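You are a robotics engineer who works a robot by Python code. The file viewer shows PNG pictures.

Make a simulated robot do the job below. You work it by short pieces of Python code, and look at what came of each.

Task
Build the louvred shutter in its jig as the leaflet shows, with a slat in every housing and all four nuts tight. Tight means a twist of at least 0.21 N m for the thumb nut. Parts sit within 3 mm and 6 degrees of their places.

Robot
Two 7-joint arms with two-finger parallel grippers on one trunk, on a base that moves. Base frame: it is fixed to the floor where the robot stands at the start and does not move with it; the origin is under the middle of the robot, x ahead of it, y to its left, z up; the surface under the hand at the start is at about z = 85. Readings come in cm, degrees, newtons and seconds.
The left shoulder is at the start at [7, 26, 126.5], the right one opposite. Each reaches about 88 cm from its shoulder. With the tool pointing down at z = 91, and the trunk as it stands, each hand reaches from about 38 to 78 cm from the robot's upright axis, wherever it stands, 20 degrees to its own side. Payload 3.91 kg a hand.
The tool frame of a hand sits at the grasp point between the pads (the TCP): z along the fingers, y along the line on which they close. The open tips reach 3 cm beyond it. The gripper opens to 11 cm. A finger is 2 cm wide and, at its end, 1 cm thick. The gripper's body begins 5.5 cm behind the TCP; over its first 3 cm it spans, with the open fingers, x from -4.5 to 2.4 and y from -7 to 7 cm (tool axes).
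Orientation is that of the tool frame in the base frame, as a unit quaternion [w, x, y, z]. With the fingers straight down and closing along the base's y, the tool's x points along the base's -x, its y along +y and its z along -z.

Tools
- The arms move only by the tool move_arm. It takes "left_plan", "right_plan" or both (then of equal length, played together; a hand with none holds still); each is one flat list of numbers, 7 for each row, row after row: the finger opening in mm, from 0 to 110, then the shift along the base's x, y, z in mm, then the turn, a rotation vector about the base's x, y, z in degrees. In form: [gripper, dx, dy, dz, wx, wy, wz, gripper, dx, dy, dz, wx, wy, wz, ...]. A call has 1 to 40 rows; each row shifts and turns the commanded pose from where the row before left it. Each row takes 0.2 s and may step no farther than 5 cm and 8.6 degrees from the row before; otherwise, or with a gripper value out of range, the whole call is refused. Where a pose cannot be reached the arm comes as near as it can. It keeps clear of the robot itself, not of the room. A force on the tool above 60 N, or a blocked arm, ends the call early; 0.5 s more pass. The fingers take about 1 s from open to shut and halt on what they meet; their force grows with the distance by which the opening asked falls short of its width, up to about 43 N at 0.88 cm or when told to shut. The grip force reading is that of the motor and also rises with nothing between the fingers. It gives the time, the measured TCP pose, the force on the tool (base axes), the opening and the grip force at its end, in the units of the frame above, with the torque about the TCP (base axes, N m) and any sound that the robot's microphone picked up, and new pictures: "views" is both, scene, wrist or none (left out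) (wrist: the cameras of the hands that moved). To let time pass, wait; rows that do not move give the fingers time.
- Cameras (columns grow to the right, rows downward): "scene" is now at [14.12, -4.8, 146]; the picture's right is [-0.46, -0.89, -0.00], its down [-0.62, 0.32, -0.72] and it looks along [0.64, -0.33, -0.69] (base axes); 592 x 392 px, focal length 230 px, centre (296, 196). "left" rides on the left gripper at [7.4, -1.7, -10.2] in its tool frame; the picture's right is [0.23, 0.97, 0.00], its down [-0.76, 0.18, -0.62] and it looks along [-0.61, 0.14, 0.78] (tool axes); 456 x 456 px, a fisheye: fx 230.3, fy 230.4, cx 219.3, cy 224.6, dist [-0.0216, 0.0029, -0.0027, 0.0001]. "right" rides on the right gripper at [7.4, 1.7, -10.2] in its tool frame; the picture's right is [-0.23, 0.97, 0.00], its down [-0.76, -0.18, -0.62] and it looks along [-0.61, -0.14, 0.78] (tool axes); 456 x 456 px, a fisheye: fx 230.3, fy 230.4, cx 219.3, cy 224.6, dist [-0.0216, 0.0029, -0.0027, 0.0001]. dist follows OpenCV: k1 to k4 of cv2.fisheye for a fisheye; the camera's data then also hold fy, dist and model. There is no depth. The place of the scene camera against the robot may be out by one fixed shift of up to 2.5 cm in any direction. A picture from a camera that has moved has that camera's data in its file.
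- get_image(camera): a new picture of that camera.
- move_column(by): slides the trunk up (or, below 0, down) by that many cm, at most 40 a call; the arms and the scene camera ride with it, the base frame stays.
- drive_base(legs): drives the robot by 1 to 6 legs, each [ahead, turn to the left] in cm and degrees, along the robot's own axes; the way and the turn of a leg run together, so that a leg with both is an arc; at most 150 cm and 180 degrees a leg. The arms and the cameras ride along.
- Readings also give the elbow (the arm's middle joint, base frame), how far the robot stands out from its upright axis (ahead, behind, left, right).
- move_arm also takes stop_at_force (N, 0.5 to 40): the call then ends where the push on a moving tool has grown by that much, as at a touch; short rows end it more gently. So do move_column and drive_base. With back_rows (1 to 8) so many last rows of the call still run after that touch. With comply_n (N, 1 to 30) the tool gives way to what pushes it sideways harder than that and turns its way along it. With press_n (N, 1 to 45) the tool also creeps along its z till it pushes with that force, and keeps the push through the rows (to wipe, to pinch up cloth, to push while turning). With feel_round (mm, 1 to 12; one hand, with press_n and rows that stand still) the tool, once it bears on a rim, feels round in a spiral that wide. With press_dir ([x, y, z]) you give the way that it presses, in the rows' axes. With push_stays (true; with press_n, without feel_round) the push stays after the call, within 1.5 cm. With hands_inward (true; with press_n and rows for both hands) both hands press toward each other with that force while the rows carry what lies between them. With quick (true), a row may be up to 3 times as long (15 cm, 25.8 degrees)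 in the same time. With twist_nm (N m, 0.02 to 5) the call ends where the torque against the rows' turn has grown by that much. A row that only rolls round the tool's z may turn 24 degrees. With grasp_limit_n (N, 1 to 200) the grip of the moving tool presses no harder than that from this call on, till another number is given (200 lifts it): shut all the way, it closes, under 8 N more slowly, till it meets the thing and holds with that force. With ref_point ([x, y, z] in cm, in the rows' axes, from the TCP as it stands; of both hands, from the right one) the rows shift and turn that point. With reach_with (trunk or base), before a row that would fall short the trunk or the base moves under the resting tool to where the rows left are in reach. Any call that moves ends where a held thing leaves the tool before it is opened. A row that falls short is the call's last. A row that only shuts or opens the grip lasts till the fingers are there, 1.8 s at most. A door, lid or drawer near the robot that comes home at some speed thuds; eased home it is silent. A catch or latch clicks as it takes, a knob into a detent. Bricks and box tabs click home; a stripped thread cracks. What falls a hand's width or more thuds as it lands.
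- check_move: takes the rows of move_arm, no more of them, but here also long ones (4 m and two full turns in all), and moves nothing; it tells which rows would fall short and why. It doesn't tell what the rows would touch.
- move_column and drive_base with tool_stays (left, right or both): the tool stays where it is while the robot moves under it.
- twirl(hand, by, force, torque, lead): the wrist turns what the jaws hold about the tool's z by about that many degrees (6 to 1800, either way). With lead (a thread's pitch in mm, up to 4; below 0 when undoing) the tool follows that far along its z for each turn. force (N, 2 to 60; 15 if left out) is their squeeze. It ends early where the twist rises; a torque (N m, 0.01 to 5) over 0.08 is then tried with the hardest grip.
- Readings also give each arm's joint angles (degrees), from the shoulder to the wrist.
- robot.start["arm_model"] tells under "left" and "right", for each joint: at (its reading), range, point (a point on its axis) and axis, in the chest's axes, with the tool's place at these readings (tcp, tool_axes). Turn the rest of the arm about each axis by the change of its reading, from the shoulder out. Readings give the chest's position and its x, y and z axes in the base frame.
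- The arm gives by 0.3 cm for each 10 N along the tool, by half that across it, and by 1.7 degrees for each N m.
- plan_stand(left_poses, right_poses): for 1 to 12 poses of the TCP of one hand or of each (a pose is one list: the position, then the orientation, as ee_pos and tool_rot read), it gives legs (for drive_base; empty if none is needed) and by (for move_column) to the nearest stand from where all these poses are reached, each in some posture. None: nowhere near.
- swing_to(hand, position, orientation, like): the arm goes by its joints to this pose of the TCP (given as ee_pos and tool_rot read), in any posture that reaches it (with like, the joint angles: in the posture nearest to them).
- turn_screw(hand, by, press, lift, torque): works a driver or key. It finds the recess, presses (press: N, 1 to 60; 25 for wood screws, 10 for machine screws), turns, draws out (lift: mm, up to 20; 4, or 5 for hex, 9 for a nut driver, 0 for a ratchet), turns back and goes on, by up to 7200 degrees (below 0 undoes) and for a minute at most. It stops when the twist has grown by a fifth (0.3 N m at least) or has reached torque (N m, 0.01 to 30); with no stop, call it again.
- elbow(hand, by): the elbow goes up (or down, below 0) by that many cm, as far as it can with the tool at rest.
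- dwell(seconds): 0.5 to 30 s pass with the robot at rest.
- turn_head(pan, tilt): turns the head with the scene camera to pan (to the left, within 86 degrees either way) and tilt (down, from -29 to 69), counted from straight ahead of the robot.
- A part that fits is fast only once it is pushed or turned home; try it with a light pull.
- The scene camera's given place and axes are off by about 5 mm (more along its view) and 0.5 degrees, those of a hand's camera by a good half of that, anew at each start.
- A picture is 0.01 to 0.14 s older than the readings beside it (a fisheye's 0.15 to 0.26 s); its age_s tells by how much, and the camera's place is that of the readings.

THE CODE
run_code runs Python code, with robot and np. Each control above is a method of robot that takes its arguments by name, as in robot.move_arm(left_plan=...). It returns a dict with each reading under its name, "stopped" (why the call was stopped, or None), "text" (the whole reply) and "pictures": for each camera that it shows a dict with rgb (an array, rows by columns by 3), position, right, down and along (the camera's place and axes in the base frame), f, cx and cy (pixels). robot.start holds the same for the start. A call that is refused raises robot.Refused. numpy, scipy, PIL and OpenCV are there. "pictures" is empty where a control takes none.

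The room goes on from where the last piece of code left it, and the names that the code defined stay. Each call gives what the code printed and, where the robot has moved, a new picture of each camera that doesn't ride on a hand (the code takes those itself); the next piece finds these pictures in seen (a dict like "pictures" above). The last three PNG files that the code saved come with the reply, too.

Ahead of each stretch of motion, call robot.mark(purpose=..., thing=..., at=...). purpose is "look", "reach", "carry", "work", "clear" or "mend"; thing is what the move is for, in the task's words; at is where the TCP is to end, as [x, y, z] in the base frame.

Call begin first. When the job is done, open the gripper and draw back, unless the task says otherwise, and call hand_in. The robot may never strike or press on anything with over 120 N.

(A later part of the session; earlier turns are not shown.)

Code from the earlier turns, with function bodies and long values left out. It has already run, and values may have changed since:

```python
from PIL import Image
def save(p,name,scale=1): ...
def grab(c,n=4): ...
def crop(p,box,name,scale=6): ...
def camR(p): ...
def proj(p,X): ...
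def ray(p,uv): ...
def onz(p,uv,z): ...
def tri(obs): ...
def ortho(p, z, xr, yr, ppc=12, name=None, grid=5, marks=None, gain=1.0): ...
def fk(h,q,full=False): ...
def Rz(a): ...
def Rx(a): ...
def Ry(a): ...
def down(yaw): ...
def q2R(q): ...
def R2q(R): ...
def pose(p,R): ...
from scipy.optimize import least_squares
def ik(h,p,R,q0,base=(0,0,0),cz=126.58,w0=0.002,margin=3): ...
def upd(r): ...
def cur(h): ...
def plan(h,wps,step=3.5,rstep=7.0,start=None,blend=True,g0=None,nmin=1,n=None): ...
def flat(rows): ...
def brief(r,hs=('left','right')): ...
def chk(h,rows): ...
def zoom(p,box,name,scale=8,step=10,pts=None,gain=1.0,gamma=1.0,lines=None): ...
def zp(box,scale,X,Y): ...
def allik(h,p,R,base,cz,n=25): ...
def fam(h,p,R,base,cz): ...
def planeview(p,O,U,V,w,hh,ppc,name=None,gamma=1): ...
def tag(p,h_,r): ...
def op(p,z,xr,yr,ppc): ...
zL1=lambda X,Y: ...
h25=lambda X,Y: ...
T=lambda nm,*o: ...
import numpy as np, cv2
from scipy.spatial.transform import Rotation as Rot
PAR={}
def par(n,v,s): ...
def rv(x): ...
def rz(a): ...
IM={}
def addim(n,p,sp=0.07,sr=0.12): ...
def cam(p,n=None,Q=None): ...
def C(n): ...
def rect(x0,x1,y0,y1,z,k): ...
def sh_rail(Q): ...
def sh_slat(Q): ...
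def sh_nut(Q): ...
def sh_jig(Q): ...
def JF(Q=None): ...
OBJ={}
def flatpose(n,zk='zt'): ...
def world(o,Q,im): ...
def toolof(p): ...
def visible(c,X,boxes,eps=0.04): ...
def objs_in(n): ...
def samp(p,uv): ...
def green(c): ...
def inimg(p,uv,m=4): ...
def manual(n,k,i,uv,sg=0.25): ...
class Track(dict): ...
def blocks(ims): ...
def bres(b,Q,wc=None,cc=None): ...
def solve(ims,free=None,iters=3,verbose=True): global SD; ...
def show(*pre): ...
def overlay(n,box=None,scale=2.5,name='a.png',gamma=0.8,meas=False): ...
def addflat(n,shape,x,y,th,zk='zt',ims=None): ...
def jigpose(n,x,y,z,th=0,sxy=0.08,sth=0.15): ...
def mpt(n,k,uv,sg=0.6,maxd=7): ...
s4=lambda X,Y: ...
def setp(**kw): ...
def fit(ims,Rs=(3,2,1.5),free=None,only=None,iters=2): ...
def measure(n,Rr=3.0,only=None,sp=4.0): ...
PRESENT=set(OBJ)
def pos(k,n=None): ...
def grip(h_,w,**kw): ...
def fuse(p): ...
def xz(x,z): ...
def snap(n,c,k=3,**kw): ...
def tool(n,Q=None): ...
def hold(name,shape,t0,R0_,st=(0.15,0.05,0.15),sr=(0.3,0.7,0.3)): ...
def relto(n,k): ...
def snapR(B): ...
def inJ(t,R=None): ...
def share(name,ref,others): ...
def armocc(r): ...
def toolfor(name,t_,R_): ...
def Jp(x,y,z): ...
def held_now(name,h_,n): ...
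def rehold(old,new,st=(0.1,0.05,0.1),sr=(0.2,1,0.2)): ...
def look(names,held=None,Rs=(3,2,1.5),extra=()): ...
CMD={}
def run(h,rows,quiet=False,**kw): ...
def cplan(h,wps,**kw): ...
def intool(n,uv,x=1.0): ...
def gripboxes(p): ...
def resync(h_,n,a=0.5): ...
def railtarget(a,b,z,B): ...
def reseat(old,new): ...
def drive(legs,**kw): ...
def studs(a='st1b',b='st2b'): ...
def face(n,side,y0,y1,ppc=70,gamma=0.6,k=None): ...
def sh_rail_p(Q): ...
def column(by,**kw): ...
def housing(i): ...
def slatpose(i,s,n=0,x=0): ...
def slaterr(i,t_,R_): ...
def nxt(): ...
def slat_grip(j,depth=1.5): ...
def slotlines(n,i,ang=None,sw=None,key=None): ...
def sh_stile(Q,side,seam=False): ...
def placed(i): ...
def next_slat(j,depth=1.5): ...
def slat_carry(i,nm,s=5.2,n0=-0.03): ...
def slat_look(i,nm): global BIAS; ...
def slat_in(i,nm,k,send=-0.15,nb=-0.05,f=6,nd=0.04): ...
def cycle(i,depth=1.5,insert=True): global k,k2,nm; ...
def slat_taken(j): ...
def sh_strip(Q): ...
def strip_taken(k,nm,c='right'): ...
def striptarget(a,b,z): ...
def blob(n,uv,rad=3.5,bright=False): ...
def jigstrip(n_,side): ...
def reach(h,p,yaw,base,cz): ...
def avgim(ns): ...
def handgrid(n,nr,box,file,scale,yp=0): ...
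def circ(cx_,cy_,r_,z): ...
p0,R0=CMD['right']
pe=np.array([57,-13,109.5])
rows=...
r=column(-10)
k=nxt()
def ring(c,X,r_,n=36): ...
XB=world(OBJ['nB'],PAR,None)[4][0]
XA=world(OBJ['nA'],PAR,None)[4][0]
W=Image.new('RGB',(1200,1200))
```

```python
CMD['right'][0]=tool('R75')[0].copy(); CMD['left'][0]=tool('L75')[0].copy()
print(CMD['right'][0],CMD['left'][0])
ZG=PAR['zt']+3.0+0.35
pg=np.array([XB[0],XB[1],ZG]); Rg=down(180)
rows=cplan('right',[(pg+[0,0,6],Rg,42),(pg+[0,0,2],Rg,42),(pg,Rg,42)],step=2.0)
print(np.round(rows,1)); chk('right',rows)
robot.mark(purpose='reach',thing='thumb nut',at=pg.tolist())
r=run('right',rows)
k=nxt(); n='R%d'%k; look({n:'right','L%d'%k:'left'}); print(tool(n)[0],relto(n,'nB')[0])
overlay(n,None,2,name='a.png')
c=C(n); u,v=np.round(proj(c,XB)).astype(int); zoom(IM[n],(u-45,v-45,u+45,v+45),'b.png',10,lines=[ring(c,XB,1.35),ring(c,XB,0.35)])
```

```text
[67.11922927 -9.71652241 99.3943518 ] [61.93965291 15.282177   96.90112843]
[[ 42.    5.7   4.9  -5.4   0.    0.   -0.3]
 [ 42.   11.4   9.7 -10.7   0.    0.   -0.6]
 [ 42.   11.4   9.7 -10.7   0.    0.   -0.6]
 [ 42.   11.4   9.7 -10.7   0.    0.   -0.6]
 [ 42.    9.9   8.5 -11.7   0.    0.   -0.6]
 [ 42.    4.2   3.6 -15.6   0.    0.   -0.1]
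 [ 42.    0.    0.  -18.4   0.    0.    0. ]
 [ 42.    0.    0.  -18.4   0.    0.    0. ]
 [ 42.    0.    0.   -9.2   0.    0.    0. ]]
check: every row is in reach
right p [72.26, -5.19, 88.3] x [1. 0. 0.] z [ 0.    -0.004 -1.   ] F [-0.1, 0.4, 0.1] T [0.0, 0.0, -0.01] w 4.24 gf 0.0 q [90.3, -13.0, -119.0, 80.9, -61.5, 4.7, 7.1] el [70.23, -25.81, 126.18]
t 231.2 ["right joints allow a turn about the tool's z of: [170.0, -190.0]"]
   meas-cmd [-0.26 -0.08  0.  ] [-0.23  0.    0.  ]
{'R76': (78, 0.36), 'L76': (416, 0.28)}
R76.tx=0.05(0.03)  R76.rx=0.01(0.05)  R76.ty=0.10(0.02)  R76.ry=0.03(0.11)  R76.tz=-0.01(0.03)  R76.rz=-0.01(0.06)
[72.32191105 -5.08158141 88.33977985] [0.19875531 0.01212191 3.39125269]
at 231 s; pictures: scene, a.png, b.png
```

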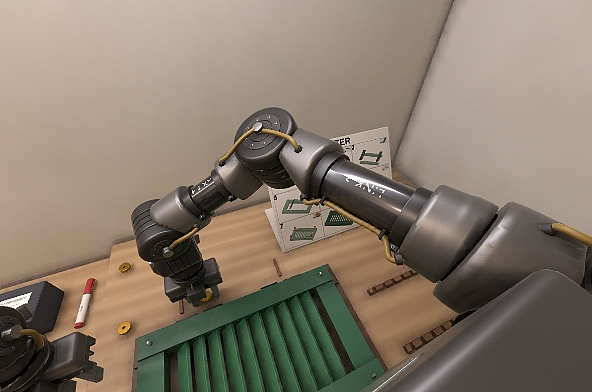

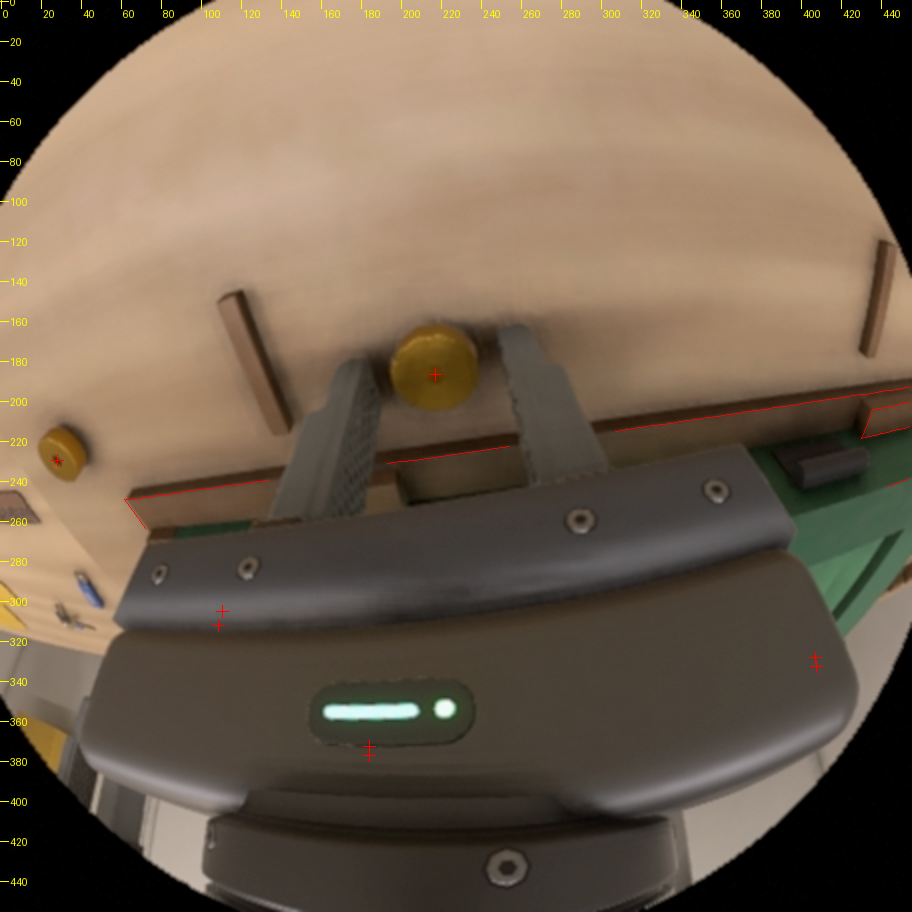

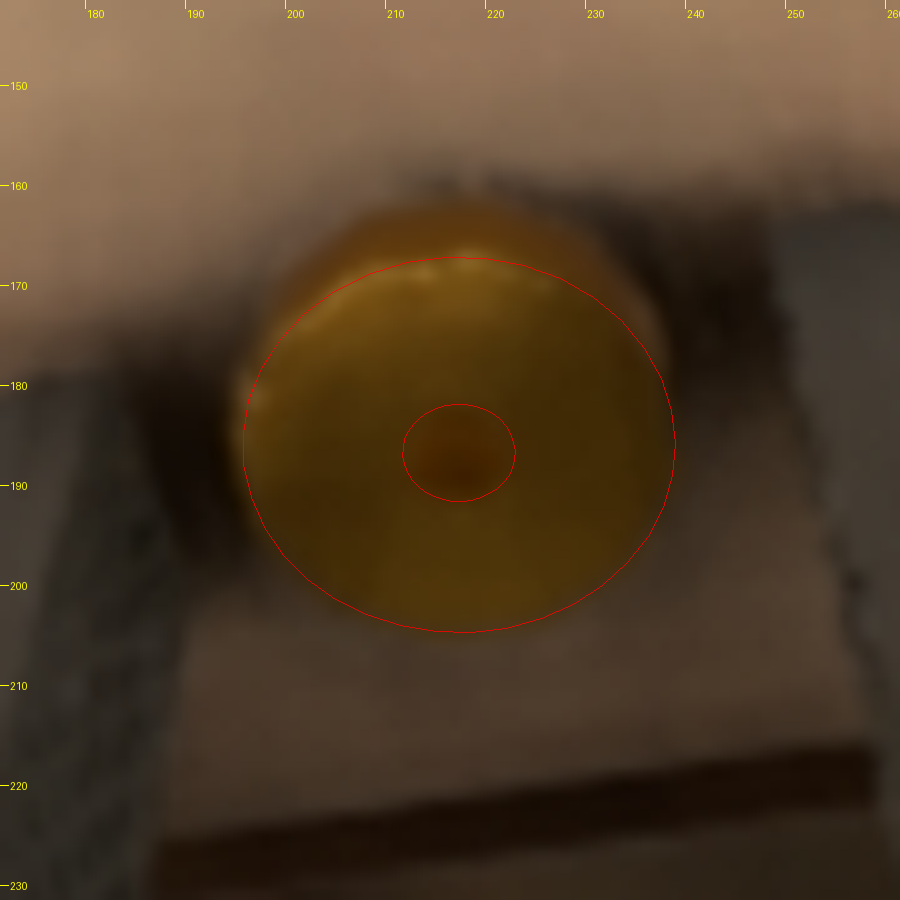

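```python
from scipy import ndimage
def brass(n):
    a=IM[n]['rgb'].astype(float); return (np.minimum(a[...,0],a[...,1]*1.45)-a[...,2])/(a[...,0]+a[...,2]+12)
def nut_sil(c,X,Rn,rr=1.39,th=0.8,ch=0.08):
    "silhouette of the head: points round the hull; X is the middle of the top, Rn's z points down the nut"
    a=np.radians(np.arange(0,360,5)); cir=np.stack([np.cos(a),np.sin(a),0*a],1)
    P=np.vstack([cir*(rr-ch),cir*rr+[0,0,ch],cir*rr+[0,0,th-ch],cir*(rr-ch)+[0,0,th]]); return proj(c,X+P@Rn.T)
def nut_edges(n,c,X,Rn,R_=5):
    B=brass(n); uv=nut_sil(c,X,Rn); ctr=uv.mean(0); out=[]
    import cv2
    hull=cv2.convexHull(uv.astype(np.float32))[:,0,:]
    for a in np.radians(np.arange(0,360,6)):
        d=np.array([np.cos(a),np.sin(a)]); r0=hull_r(hull,ctr,d)
        s=np.arange(r0-R_,r0+R_,0.1); pts=ctr+s[:,None]*d
        I=ndimage.map_coordinates(B,[pts[:,1],pts[:,0]],order=1); hi=np.median(I[:15]); lo=np.median(I[-15:])
        if hi-lo<0.15: continue
        j=np.argmax(I<(hi+lo)/2); out.append(pts[j])
    return np.array(out)
def hull_r(hull,ctr,d):
    A=hull-ctr; E=np.roll(A,-1,0)-A; Nn=np.stack([E[:,1],-E[:,0]],1); Nn*=np.sign((Nn*A).sum(1))[:,None]; den=Nn@d
    ok=den>1e-9; return ((Nn*A).sum(1)[ok]/den[ok]).min()
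def nut_in_tool(n,a0,freez=False,pic='b.png',R_=5):
    import cv2
    c=C(n); t,Rt=tool(n); a=np.array(a0,float); rr=1.39; th=0.8
    for it in range(3):
        E=nut_edges(n,c,t+Rt@a,Rt,R_)
        def f(x):
            uv=nut_sil(c,t+Rt@np.array([x[0],x[1],x[2]]),Rt,x[3],x[4]); ctr=uv.mean(0); hull=cv2.convexHull(uv.astype(np.float32))[:,0,:].astype(float)
            res=[np.linalg.norm(e-ctr)-hull_r(hull,ctr,(e-ctr)/np.linalg.norm(e-ctr)) for e in E]
            return np.r_[res,(x[2]-a0[2])/(0.5 if freez else 0.005),(x[3]-NUT['r'])/NUT['sr'],(x[4]-NUT['th'])/NUT['sth']]
        s=least_squares(f,np.r_[a,rr,th],loss='soft_l1',f_scale=0.5,diff_step=None,x_scale=0.1,jac=lambda x:np.stack([(f(x+0.005*e)-f(x-0.005*e))/0.01 for e in np.eye(5)],1)); a=s.x[:3]; rr,th=s.x[3:]
    print('nut top in tool',np.round(a,3),'r',round(rr,3),'th',round(th,3),'n',len(E),'rms',np.round(np.std(f(s.x)[:len(E)]),2))
    if pic:
        uv=nut_sil(c,t+Rt@a,Rt,rr,th); hull=cv2.convexHull(uv.astype(np.float32))[:,0,:]; u,v=np.round(uv.mean(0)).astype(int)
        zoom(IM[n],(u-45,v-45,u+45,v+45),pic,10,gamma=0.6,pts=E,lines=[[tuple(p) for p in hull]+[tuple(hull[0])],ring(c,t+Rt@a,0.33)])
    return a
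NUT=dict(r=1.39,sr=0.3,th=0.8,sth=0.3)
a=nut_in_tool('R76',[0.2,0,2.0])
Image.fromarray(np.clip(brass('R76')*350,0,255).astype(np.uint8)[140:230,172:262]).resize((720,720),Image.BICUBIC).save('a.png')
for n,k_ in (('R75','nB'),('L75','nA')):
    t,Rt=tool(n); X=world(OBJ[k_],PAR,None)[4][0]; a_=nut_in_tool(n,Rt.T@(X-t),pic=None,R_=4); print(t+Rt@a_,X)
```

```text
nut top in tool [ 0.158 -0.026  2.   ] r 1.365 th 0.931 n 60 rms 0.72
nut top in tool [ 5.514 -4.479 13.078] r 1.448 th 0.838 n 60 rms 0.09
[72.50454263 -5.01757782 86.33998792] [72.52068171 -5.10509973 86.34012477]
numpy/_core/_methods.py:222: RuntimeWarning: Degrees of freedom <= 0 for slice
  ret = _var(a, axis=axis, dtype=dtype, out=out, ddof=ddof,
numpy/_core/_methods.py:180: RuntimeWarning: invalid value encountered in divide
  arrmean = um.true_divide(arrmean, div, out=arrmean,
numpy/_core/_methods.py:214: RuntimeWarning: invalid value encountered in scalar divide
  ret = ret.dtype.type(ret / rcount)
nut top in tool [11.192  2.253 10.577] r 1.39 th 0.8 n 0 rms nan
[73.21442683 13.39686149 86.34012477] [73.21442683 13.39686149 86.34012477]
at 231 s; pictures: b.png, a.png
```

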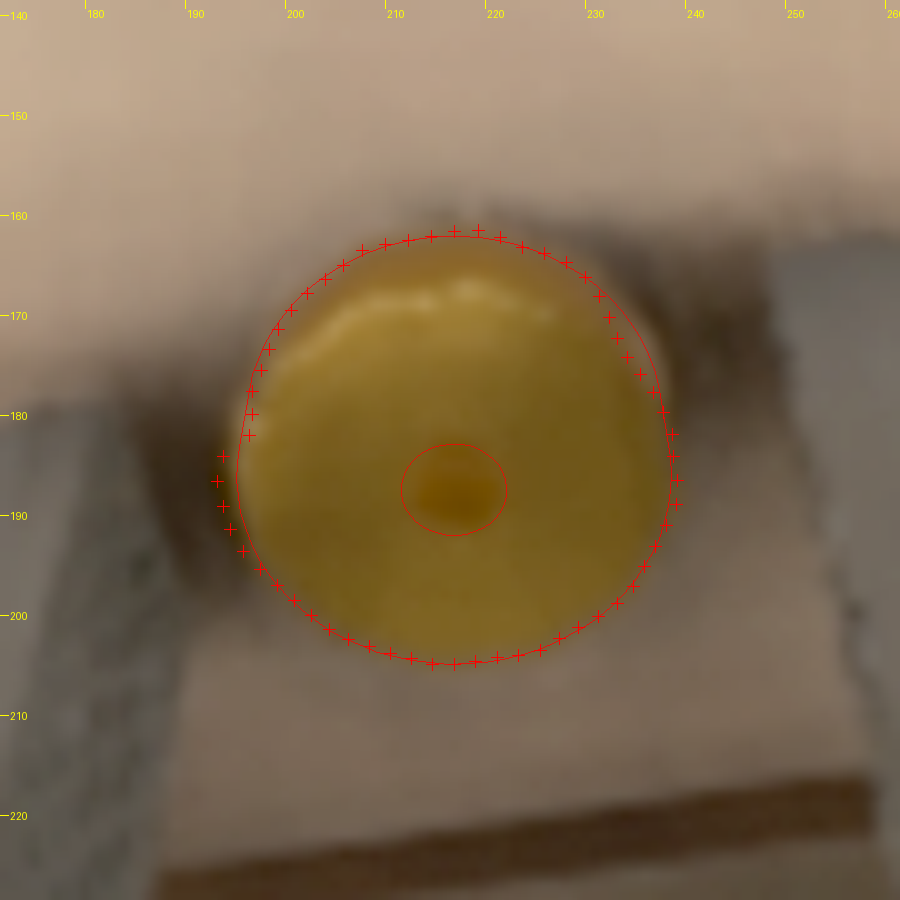

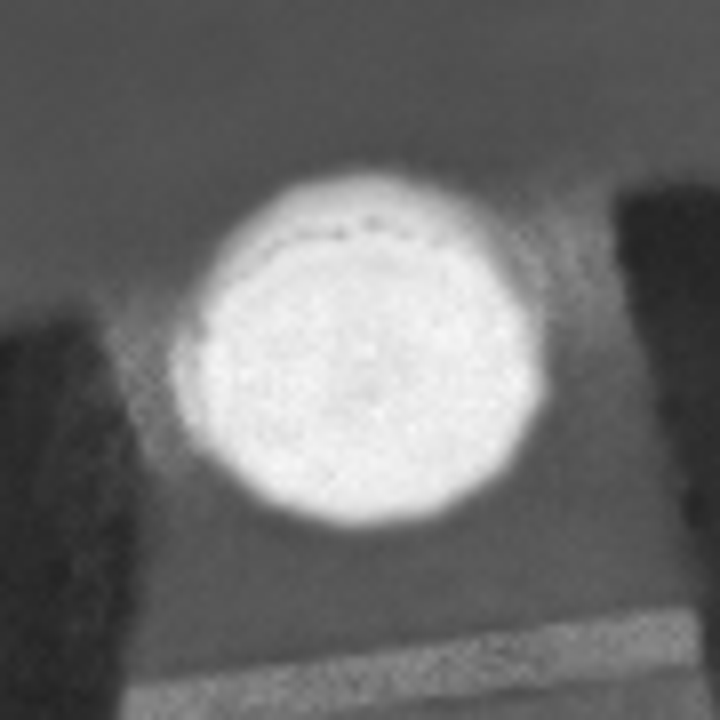

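```python
r=run('right',[[42,1.9,0.2,0,0,0,0],[0,0,0,0,0,0,0]])
PRESENT.discard('nB')
k=nxt(); n='R%d'%k; look({n:'right'})
NUT=dict(r=1.38,sr=0.03,th=0.9,sth=0.05)
aB=nut_in_tool(n,[0,0,2.0]); print(tool(n)[0])
```

```text
right p [72.41, -5.21, 88.45] x [ 1.     0.002 -0.   ] z [ 0.    -0.002 -1.   ] F [0.5, 0.5, 1.0] T [0.02, 0.0, 0.0] w 2.63 gf 43.4 q [90.3, -13.1, -119.1, 80.2, -61.4, 5.1, 6.5] el [69.91, -26.13, 125.67]
t 232.0 ["right joints allow a turn about the tool's z of: [170.0, -190.0]"]
   meas-cmd [-0.3  -0.12  0.15] [-0.11  0.    0.11]
{'R77': (79, 0.28)}
R77.tx=0.08(0.03)  R77.rx=0.05(0.06)  R77.ty=-0.00(0.05)  R77.ry=-0.08(0.11)  R77.tz=-0.11(0.03)  R77.rz=-0.12(0.06)
nut top in tool [-0.076 -0.037  2.   ] r 1.368 th 0.922 n 60 rms 0.63
[72.55395106 -5.17595291 88.32713676]
at 232 s; pictures: scene, b.png
```

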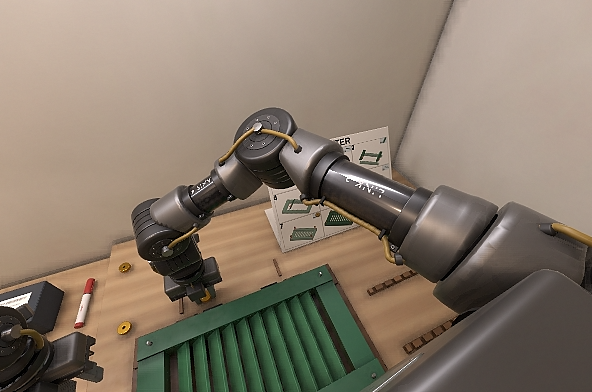

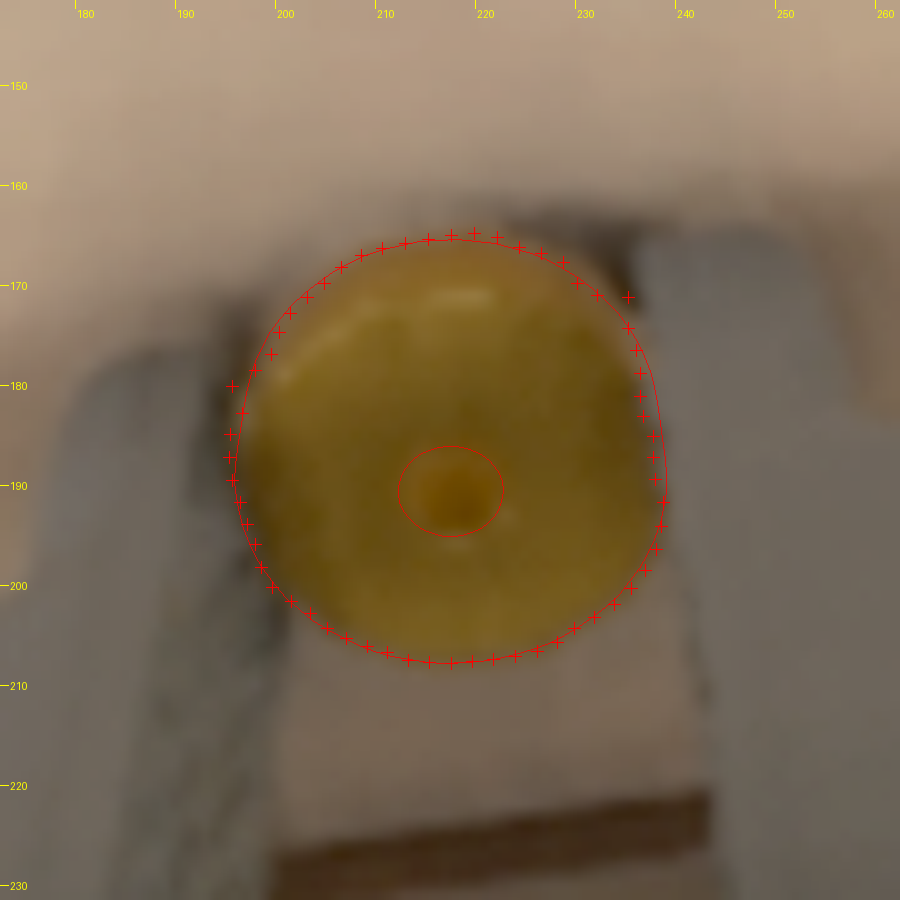

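```python
S=studs('st1d','st2d')
CMD['right'][0]=tool(n)[0].copy()
Rg=down(180); tgt=S['FR']-Rg@np.array([aB[0],0,0])
p0=CMD['right'][0]
pe=np.array([tgt[0],tgt[1],98.4])
rows=cplan('right',[(p0+[0,0,4],Rg,0),(np.array([70,-12,99]),Rg,0),(pe+[0.8,3,1.8],Rg,0),(pe,Rg,0)])
chk('right',rows)
robot.mark(purpose='carry',thing='thumb nut',at=[tgt[0],tgt[1],94.7])
r=run('right',rows)
k=nxt(); n='R%d'%k; look({n:'right','L%d'%k:'left'}); print(tool(n)[0],tgt)
aB2=nut_in_tool(n,[aB[0],0,2.0])
overlay(n,None,2,name='a.png')
def studpic(n,X,file,half=20,scale=20):
    c=C(n); u,v=np.round(proj(c,X-[0,0,0.7])).astype(int)
    zoom(IM[n],(u-half,v-half,u+half,v+half),file,scale,gamma=0.7,lines=[ring(c,X,0.2),ring(c,X-[0,0,0.1],0.3),ring(c,[X[0],X[1],PAR['zj']+4.2],0.35)])
studpic(n,S['FR'],'c.png')
```

```text
check: every row is in reach
right p [63.04, -33.52, 98.36] x [ 1.     0.002 -0.   ] z [ 0.    -0.002 -1.   ] F [-0.2, -0.3, -0.8] T [-0.03, -0.01, -0.02] w 2.63 gf 42.9 q [104.3, 31.3, -117.1, 139.3, -68.1, -6.4, 15.8] el [67.87, -54.58, 134.03]
t 234.9 ["right joints allow a turn about the tool's z of: [150.0, -180.0]"]
   meas-cmd [-0.2  -0.03 -0.04] [-0.11  0.    0.11]
{'R78': (602, 0.25), 'L78': (444, 0.27)}
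R78.tx=0.13(0.03)  R78.rx=-0.01(0.04)  R78.ty=-0.02(0.02)  R78.ry=-0.05(0.08)  R78.tz=-0.13(0.03)  R78.rz=-0.01(0.04)
[ 63.26044582 -33.53118153  98.28308296] [ 63.24467467 -33.49492409  91.45199044]
nut top in tool [-0.08  -0.038  2.   ] r 1.348 th 1.073 n 60 rms 0.61
at 235 s; pictures: scene, b.png, a.png, c.png
```

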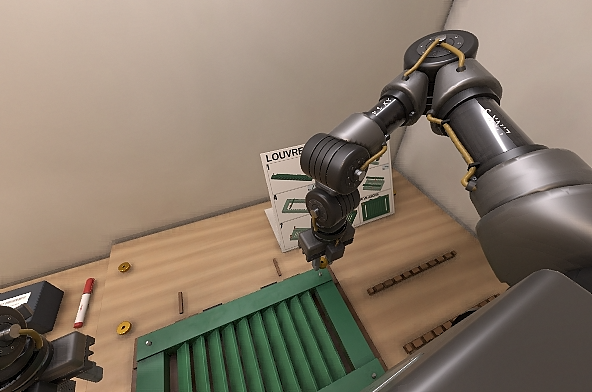

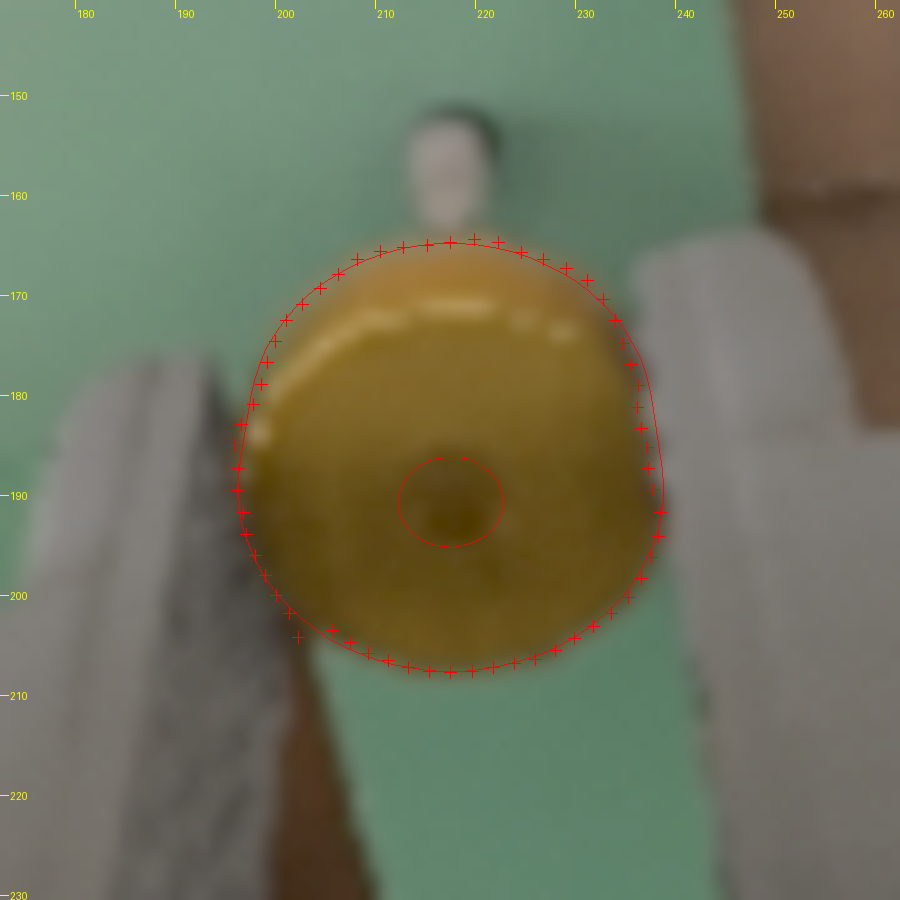

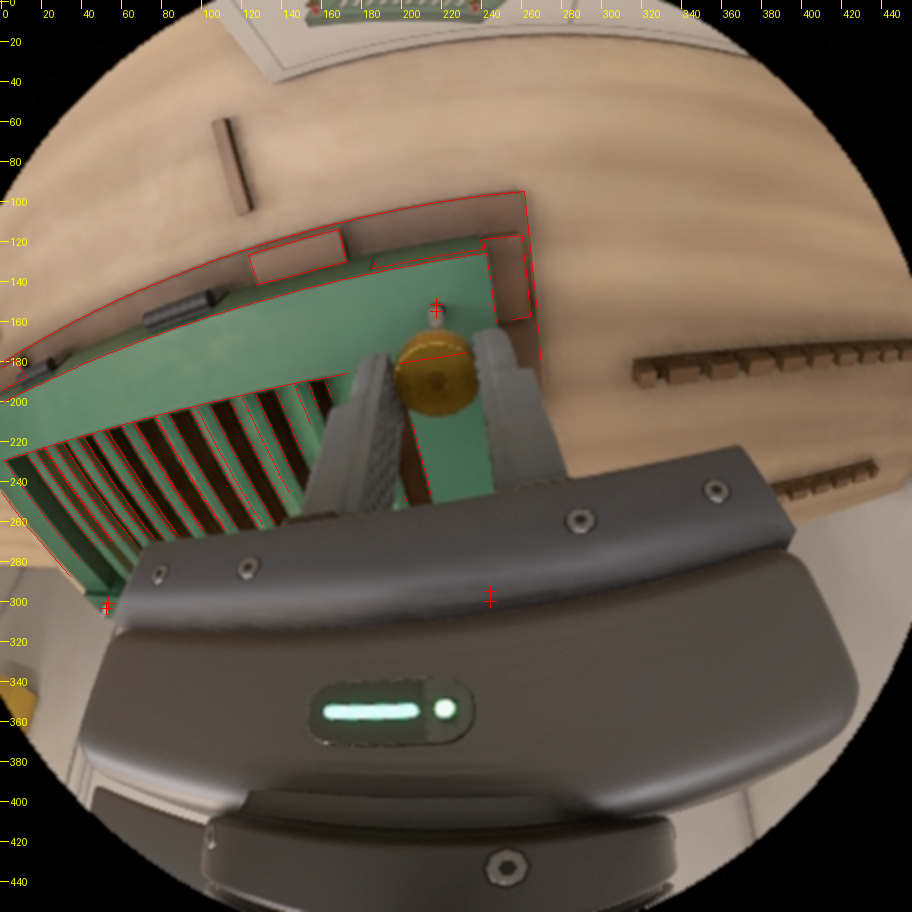

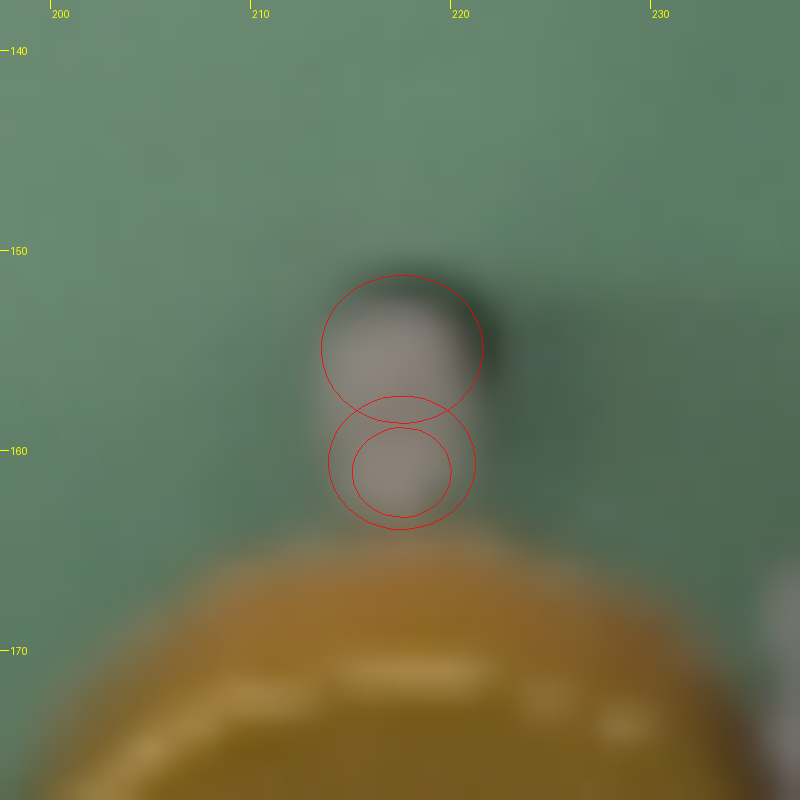

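```python
t=tool(n)[0]; d=np.array([tgt[0],tgt[1]+0.02,95.25])-t; print(d)
rows=[[0,*(d*10*w),0,0,0] for w in (0.35,0.4,0.25)]
r=run('right',rows)
k=nxt(); n='R%d'%k; look({n:'right','L%d'%k:'left'}); t,Rt=tool(n); print(t,'nut bottom',t+Rt@np.array([aB[0],0,3.39]),S['FR'])
overlay('L%d'%k,(400,200,456,280),10,name='a.png'); overlay(n,(150,110,300,260),5,name='b.png')
```

```text
[-0.01577115  0.05625744 -3.03308296]
right p [63.18, -33.29, 95.17] x [ 1.     0.002 -0.   ] z [ 0.    -0.002 -1.   ] F [-0.9, -0.3, 0.3] T [-0.03, 0.01, 0.0] w 2.63 gf 43.2 q [99.7, 30.3, -119.5, 136.6, -66.8, -11.4, 13.7] el [68.51, -54.06, 131.8]
t 235.9 ["right joints allow a turn about the tool's z of: [160.0, -180.0]"]
   meas-cmd [-0.05  0.15 -0.2 ] [-0.11  0.    0.11]
{'R79': (461, 0.19), 'L79': (451, 0.27)}
R79.tx=0.10(0.03)  R79.rx=0.00(0.04)  R79.ty=-0.03(0.02)  R79.ry=0.20(0.08)  R79.tz=0.15(0.02)  R79.rz=-0.09(0.05)
[ 63.31384737 -33.33523373  95.38586829] nut bottom [ 63.22854754 -33.34185666  91.9961014 ] [ 63.16891522 -33.49492409  91.45199044]
at 236 s; pictures: scene, a.png, b.png
```

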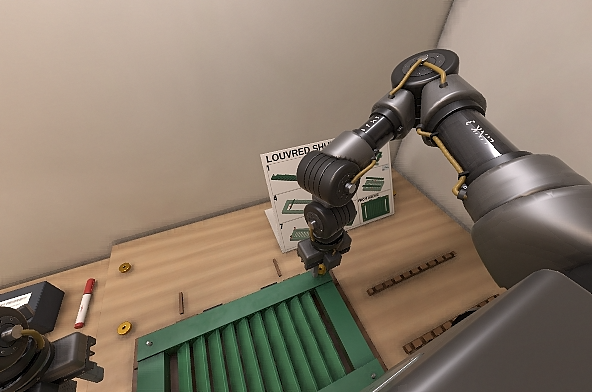

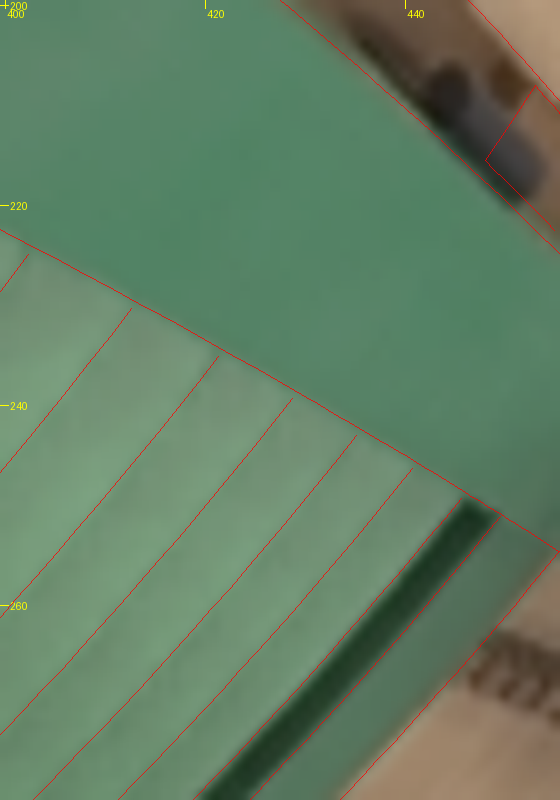

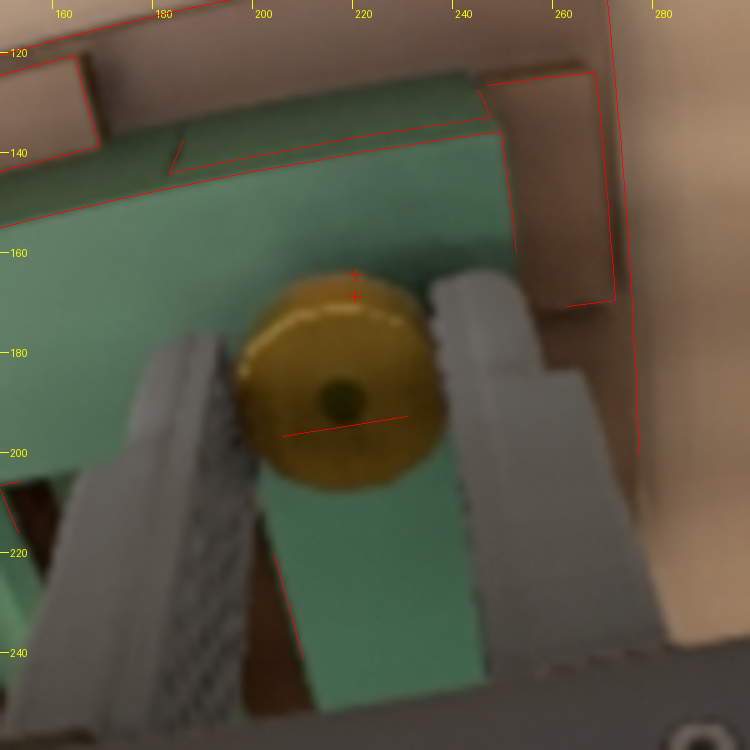

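```python
rows=[[0,-0.5,-1.5,-1.0,0,0,0],[0,0,0,-1.5,0,0,0]]+[[0,0,0,-1.0,0,0,0]]*10
r=run('right',rows,stop_at_force=4)
k=nxt(); n='R%d'%k; look({n:'right'}); t,Rt=tool(n); print(t,'nut bottom',t+Rt@np.array([aB[0],0,3.39]),S['FR'])
a_=nut_in_tool(n,[aB[0],0,2.0])
```

```text
STOPPED: stopped in row 8 (right hand): the force on the tool changed by as much as was asked; the commanded pose now lies on the row's line, as far along as the tool got
right p [63.24, -33.71, 94.82] x [1. 0. 0.] z [ 0.    -0.002 -1.   ] F [-0.7, -1.2, 0.3] T [0.01, 0.04, 0.02] w 2.63 gf 43.1 q [98.8, 30.7, -119.7, 136.1, -66.8, -12.3, 12.9] el [68.73, -54.06, 131.01]
t 238.0 ["right joints allow a turn about the tool's z of: [160.0, -180.0]", "stopped in row 8 (right hand): the force on the tool changed by as much as was asked; the commanded pose now lies on the row's line, as far along as the tool got"]
   meas-cmd [ 0.06 -0.12  0.  ] [-0.11  0.    0.  ]
{'R80': (464, 0.26)}
R80.tx=0.02(0.03)  R80.rx=-0.00(0.04)  R80.ty=0.15(0.01)  R80.ry=0.09(0.08)  R80.tz=-0.21(0.02)  R80.rz=-0.03(0.05)
[ 63.24405733 -33.55237809  94.63137278] nut bottom [ 63.16184463 -33.56001151  91.24153174] [ 63.16891522 -33.49492409  91.45199044]
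nut top in tool [-0.083 -0.032  2.   ] r 1.349 th 1.081 n 60 rms 0.57
at 238 s; pictures: scene, b.png
```

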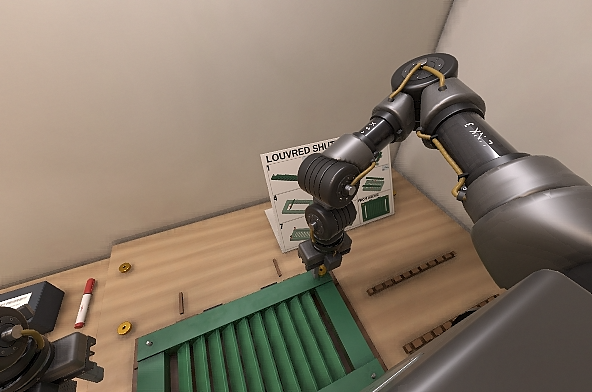

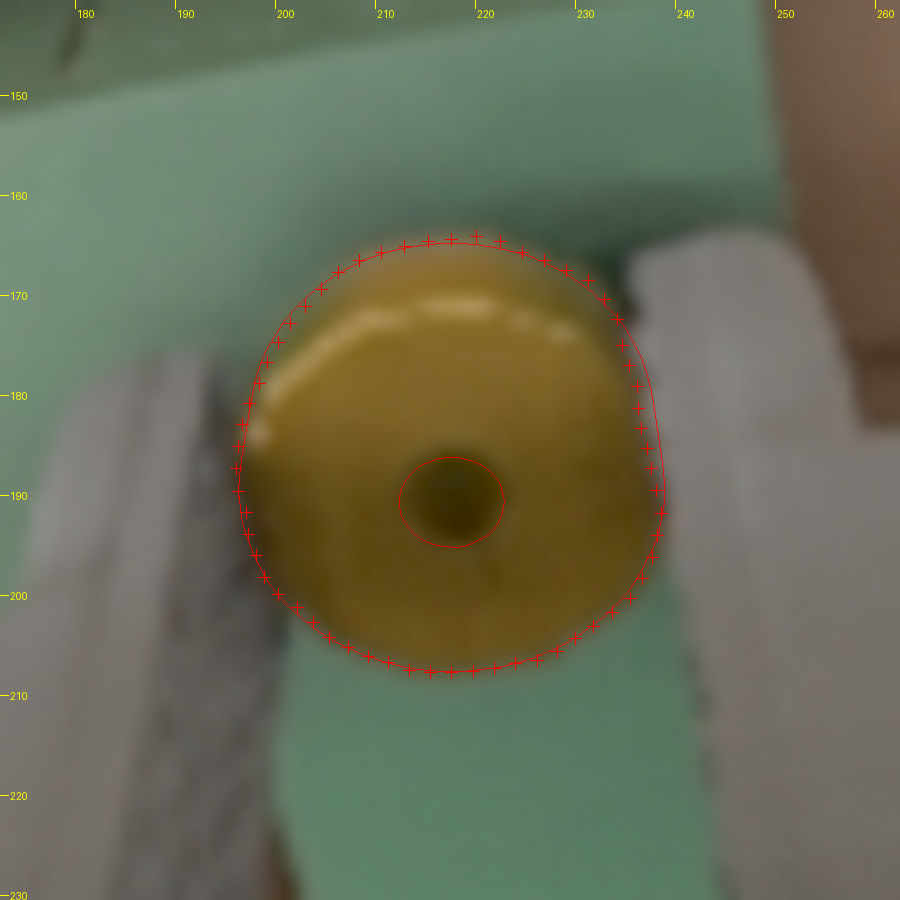

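```python
robot.mark(purpose='work',thing='thumb nut',at=[63.17,-33.5,93.45])
rows=[[0,0,0,0,0,0,-8.4]]*16
off=(cur('right')[1]@np.array([aB[0],0,0])).tolist(); print(off)
r=upd(robot.move_arm(right_plan=flat(rows),press_n=5,twist_nm=0.15,ref_point=off)); brief(r,('right',))
k=nxt(); n='R%d'%k; look({n:'right'}); t,Rt=tool(n); print(t,'nut bottom',t+Rt@np.array([aB[0],0,3.39]),S['FR'])
a_=nut_in_tool(n,[aB[0],0,2.0]); overlay(n,None,2,name='a.png')
```

```text
[-0.07575945629036905, 0.0, 0.0]
right p [63.04, -33.68, 94.79] x [-0.702 -0.712 -0.002] z [ 0.002  0.001 -1.   ] F [-1.0, 0.4, 4.1] T [0.03, 0.03, 0.01] w 2.63 gf 42.9 q [97.5, 31.7, -117.9, 136.6, -68.4, -12.6, 147.5] el [68.52, -54.58, 130.47]
t 241.7 ["right joints allow a turn about the tool's z of: [20.0, -320.0]"]
{'R81': (307, 0.74)}
R81.tx=0.21(0.03)  R81.rx=0.84(0.05)  R81.ty=-0.32(0.01)  R81.ry=0.65(0.08)  R81.tz=-0.30(0.02)  R81.rz=-0.08(0.07)
[ 63.13554214 -33.89124815  94.48134176] nut bottom [ 63.15324365 -33.78264578  91.09228118] [ 63.16891522 -33.49492409  91.45199044]
nut top in tool [-0.085 -0.018  2.   ] r 1.387 th 0.897 n 60 rms 0.47
at 242 s; pictures: scene, b.png, a.png
```

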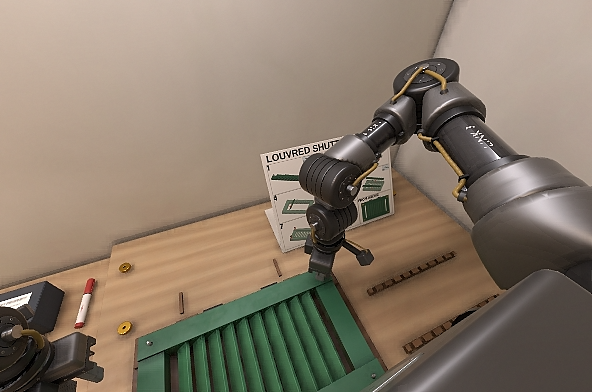

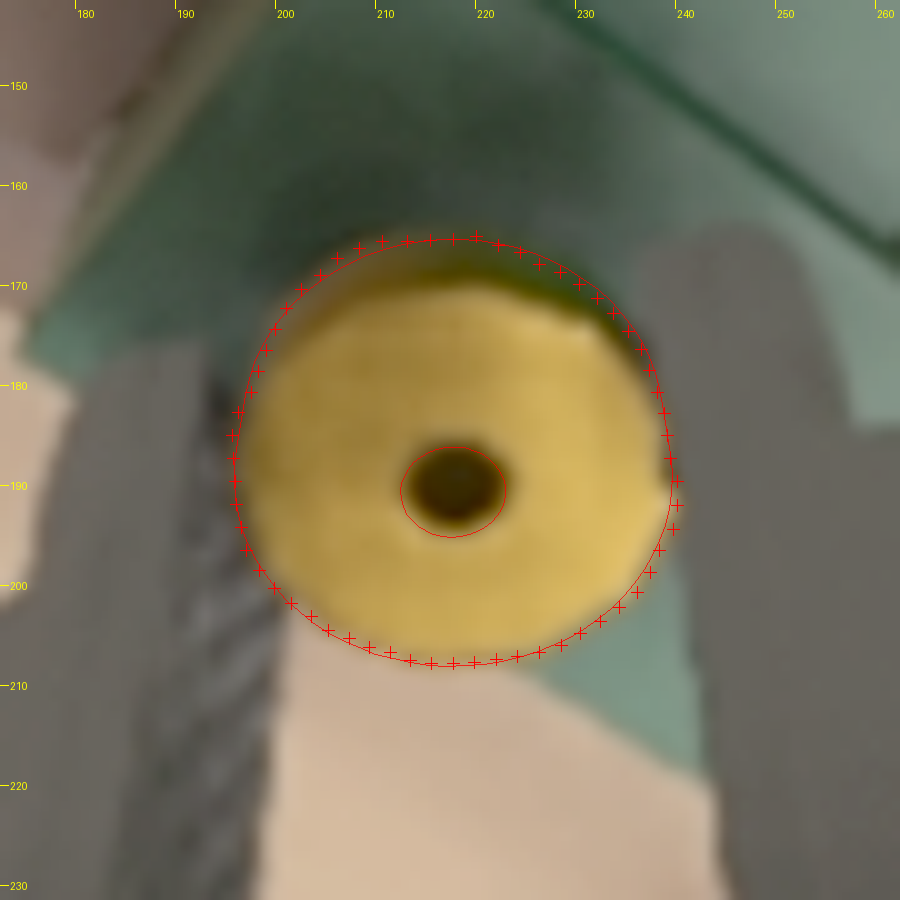

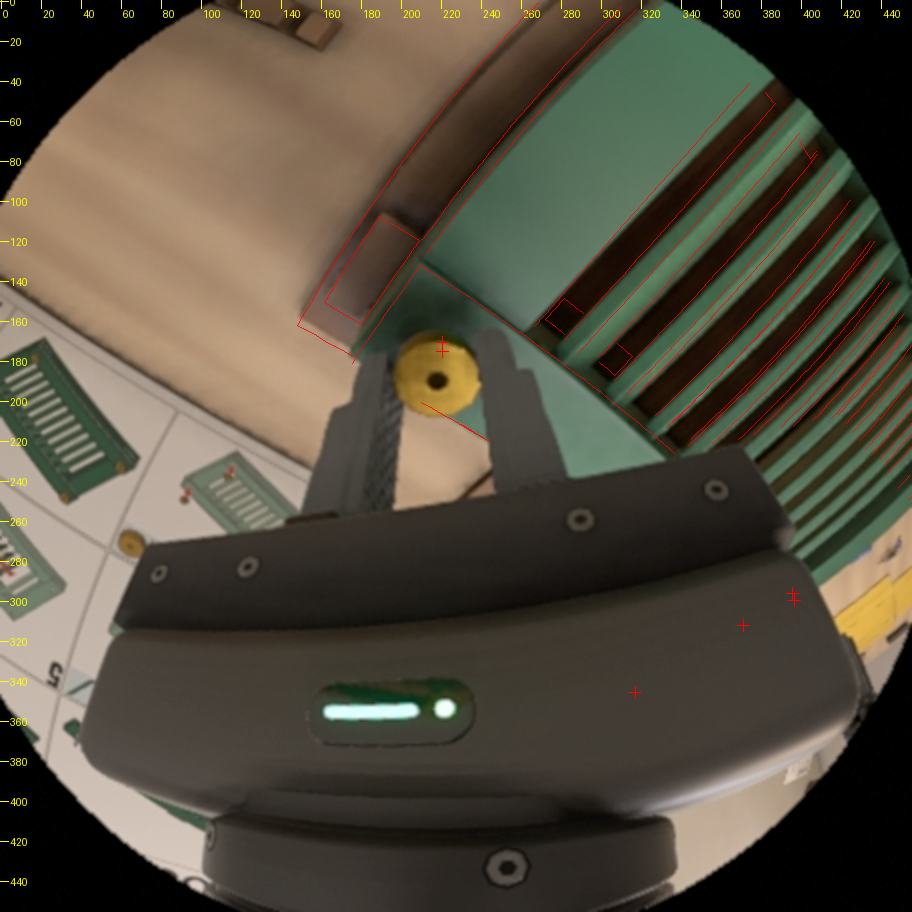

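```python
def refit(n,t0=(0,0,0),Rs=(5,3,2,1.5)):
    for k_,v in zip('xyz',t0): PAR[n+'.t'+k_]=v; PAR[n+'.r'+k_]=0
    fit([n],Rs,free=lambda q:q.startswith(n+'.')); show(n+'.')
for k_ in 'xyz': PAR[n+'.t'+k_]=0; PAR[n+'.r'+k_]=0
overlay(n,(120,60,400,260),4,name='b.png')
refit(n,(0.1,0.1,-0.15)); t,Rt=tool(n); print(t,'nut bottom',t+Rt@np.array([aB[0],0,3.39]),S['FR'])
overlay(n,(120,60,400,260),4,name='a.png')
print(IM[n]['tp'],IM[n]['ft'],np.degrees(Rot.from_matrix(IM[n]['tR']@IM[n]['fR'].T).as_rotvec()))
```

```text
{'R81': (723, 0.34)}
R81.tx=-0.03(0.03)  R81.rx=0.04(0.04)  R81.ty=-0.09(0.01)  R81.ry=-0.58(0.07)  R81.tz=-0.33(0.02)  R81.rz=1.08(0.06)
[ 63.03457376 -33.66911514  94.53169977] nut bottom [ 63.12385638 -33.6066806   91.14260402] [ 63.16891522 -33.49492409  91.45199044]
[ 63.04 -33.68  94.79] [ 63.03310496 -33.70871747  94.79144153] [-0.03986676 -0.05730335  0.02754487]
at 242 s; pictures: b.png, a.png
```

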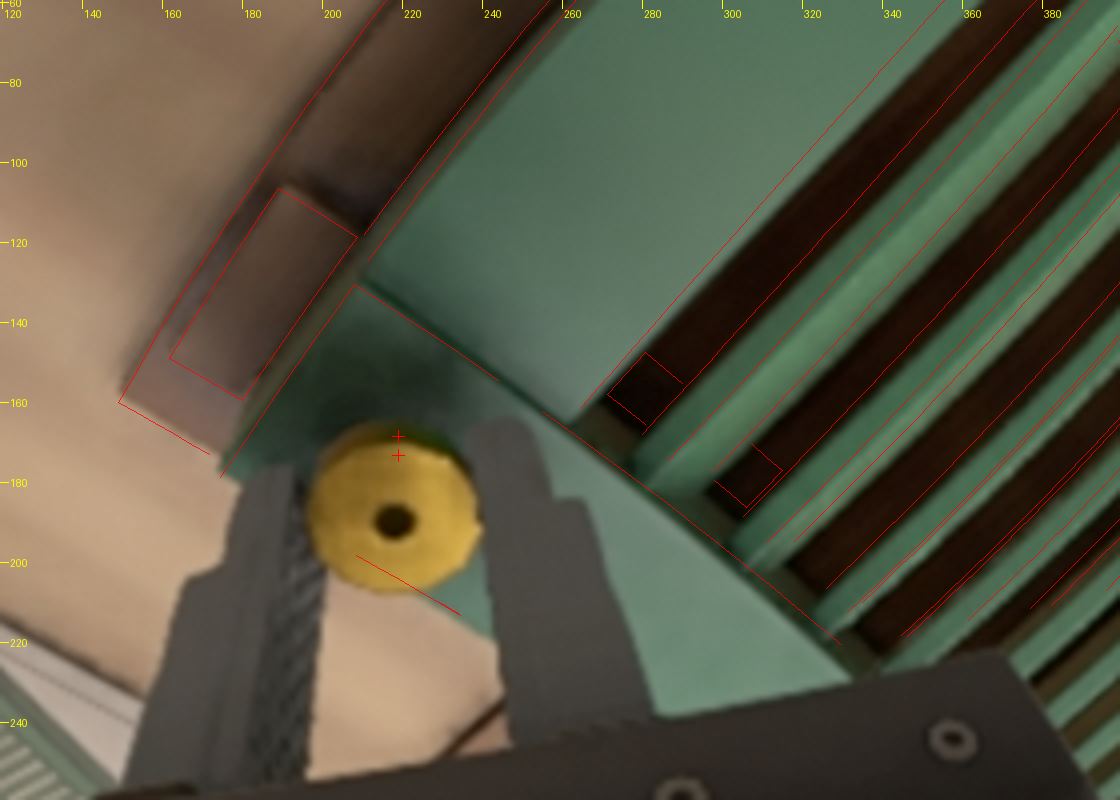

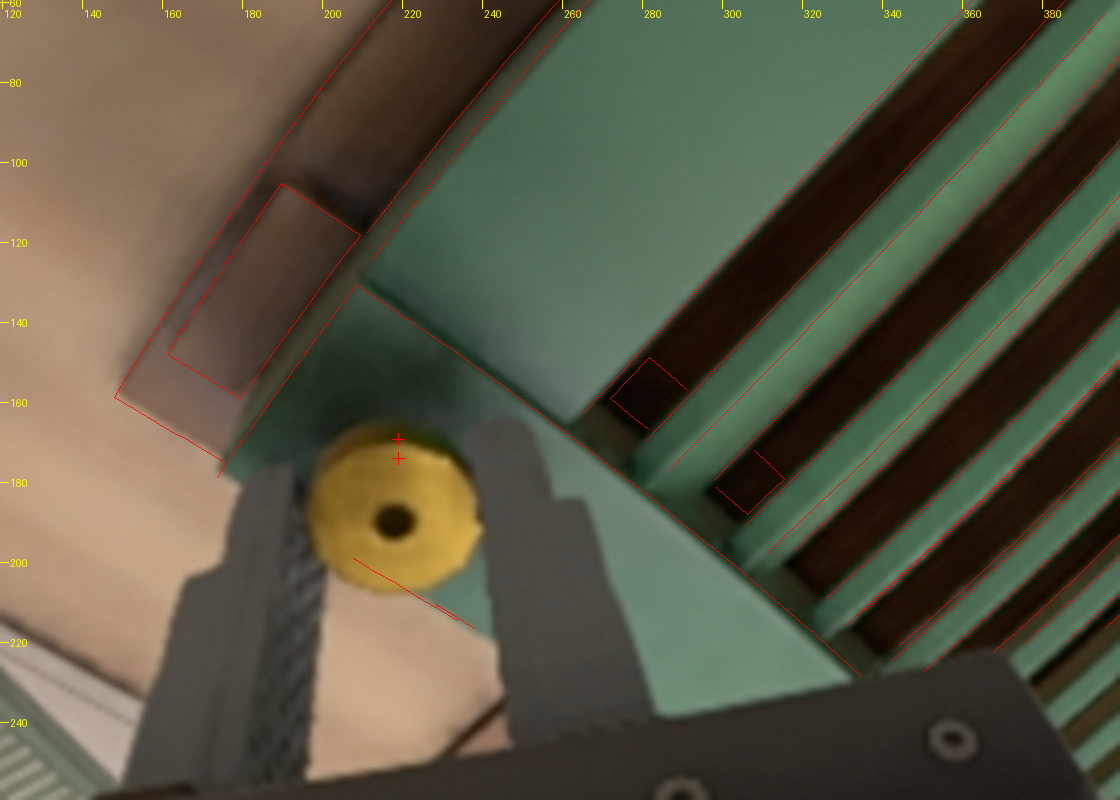

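```python
k=nxt(); n='R%d'%k; look({n:'right','L%d'%k:'left','S%d'%k:'scene'},Rs=(5,3,2,1.5)); show('L%d.'%k,'S%d.'%k); t,Rt=tool(n); print(t,'nut bottom',t+Rt@np.array([aB[0],0,3.39]),S['FR'])
print(np.abs(IM[n]['rgb'].astype(float)-IM['R81']['rgb']).mean())
overlay(n,(120,60,400,260),4,name='a.png')
```

```text
{'R82': (716, 0.36), 'L82': (446, 0.3), 'S82': (661, 0.28)}
R82.tx=-0.03(0.03)  R82.rx=0.04(0.04)  R82.ty=-0.09(0.01)  R82.ry=-0.60(0.07)  R82.tz=-0.33(0.02)  R82.rz=1.03(0.06)
L82.tx=-0.14(0.03)  L82.rx=-0.06(0.04)  L82.ty=0.02(0.01)  L82.ry=-0.15(0.07)  L82.tz=-0.13(0.03)  L82.rz=-0.13(0.04)  S82.tx=0.08(0.06)  S82.rx=0.01(0.05)  S82.ty=0.13(0.06)  S82.ry=-0.05(0.06)  S82.tz=-0.13(0.04)  S82.rz=-0.01(0.04)
[ 63.03321461 -33.67353167  94.53109985] nut bottom [ 63.12350895 -33.61118834  91.14202922] [ 63.16891522 -33.49492409  91.45199044]
0.7230237508977121
at 242 s; pictures: a.png
```

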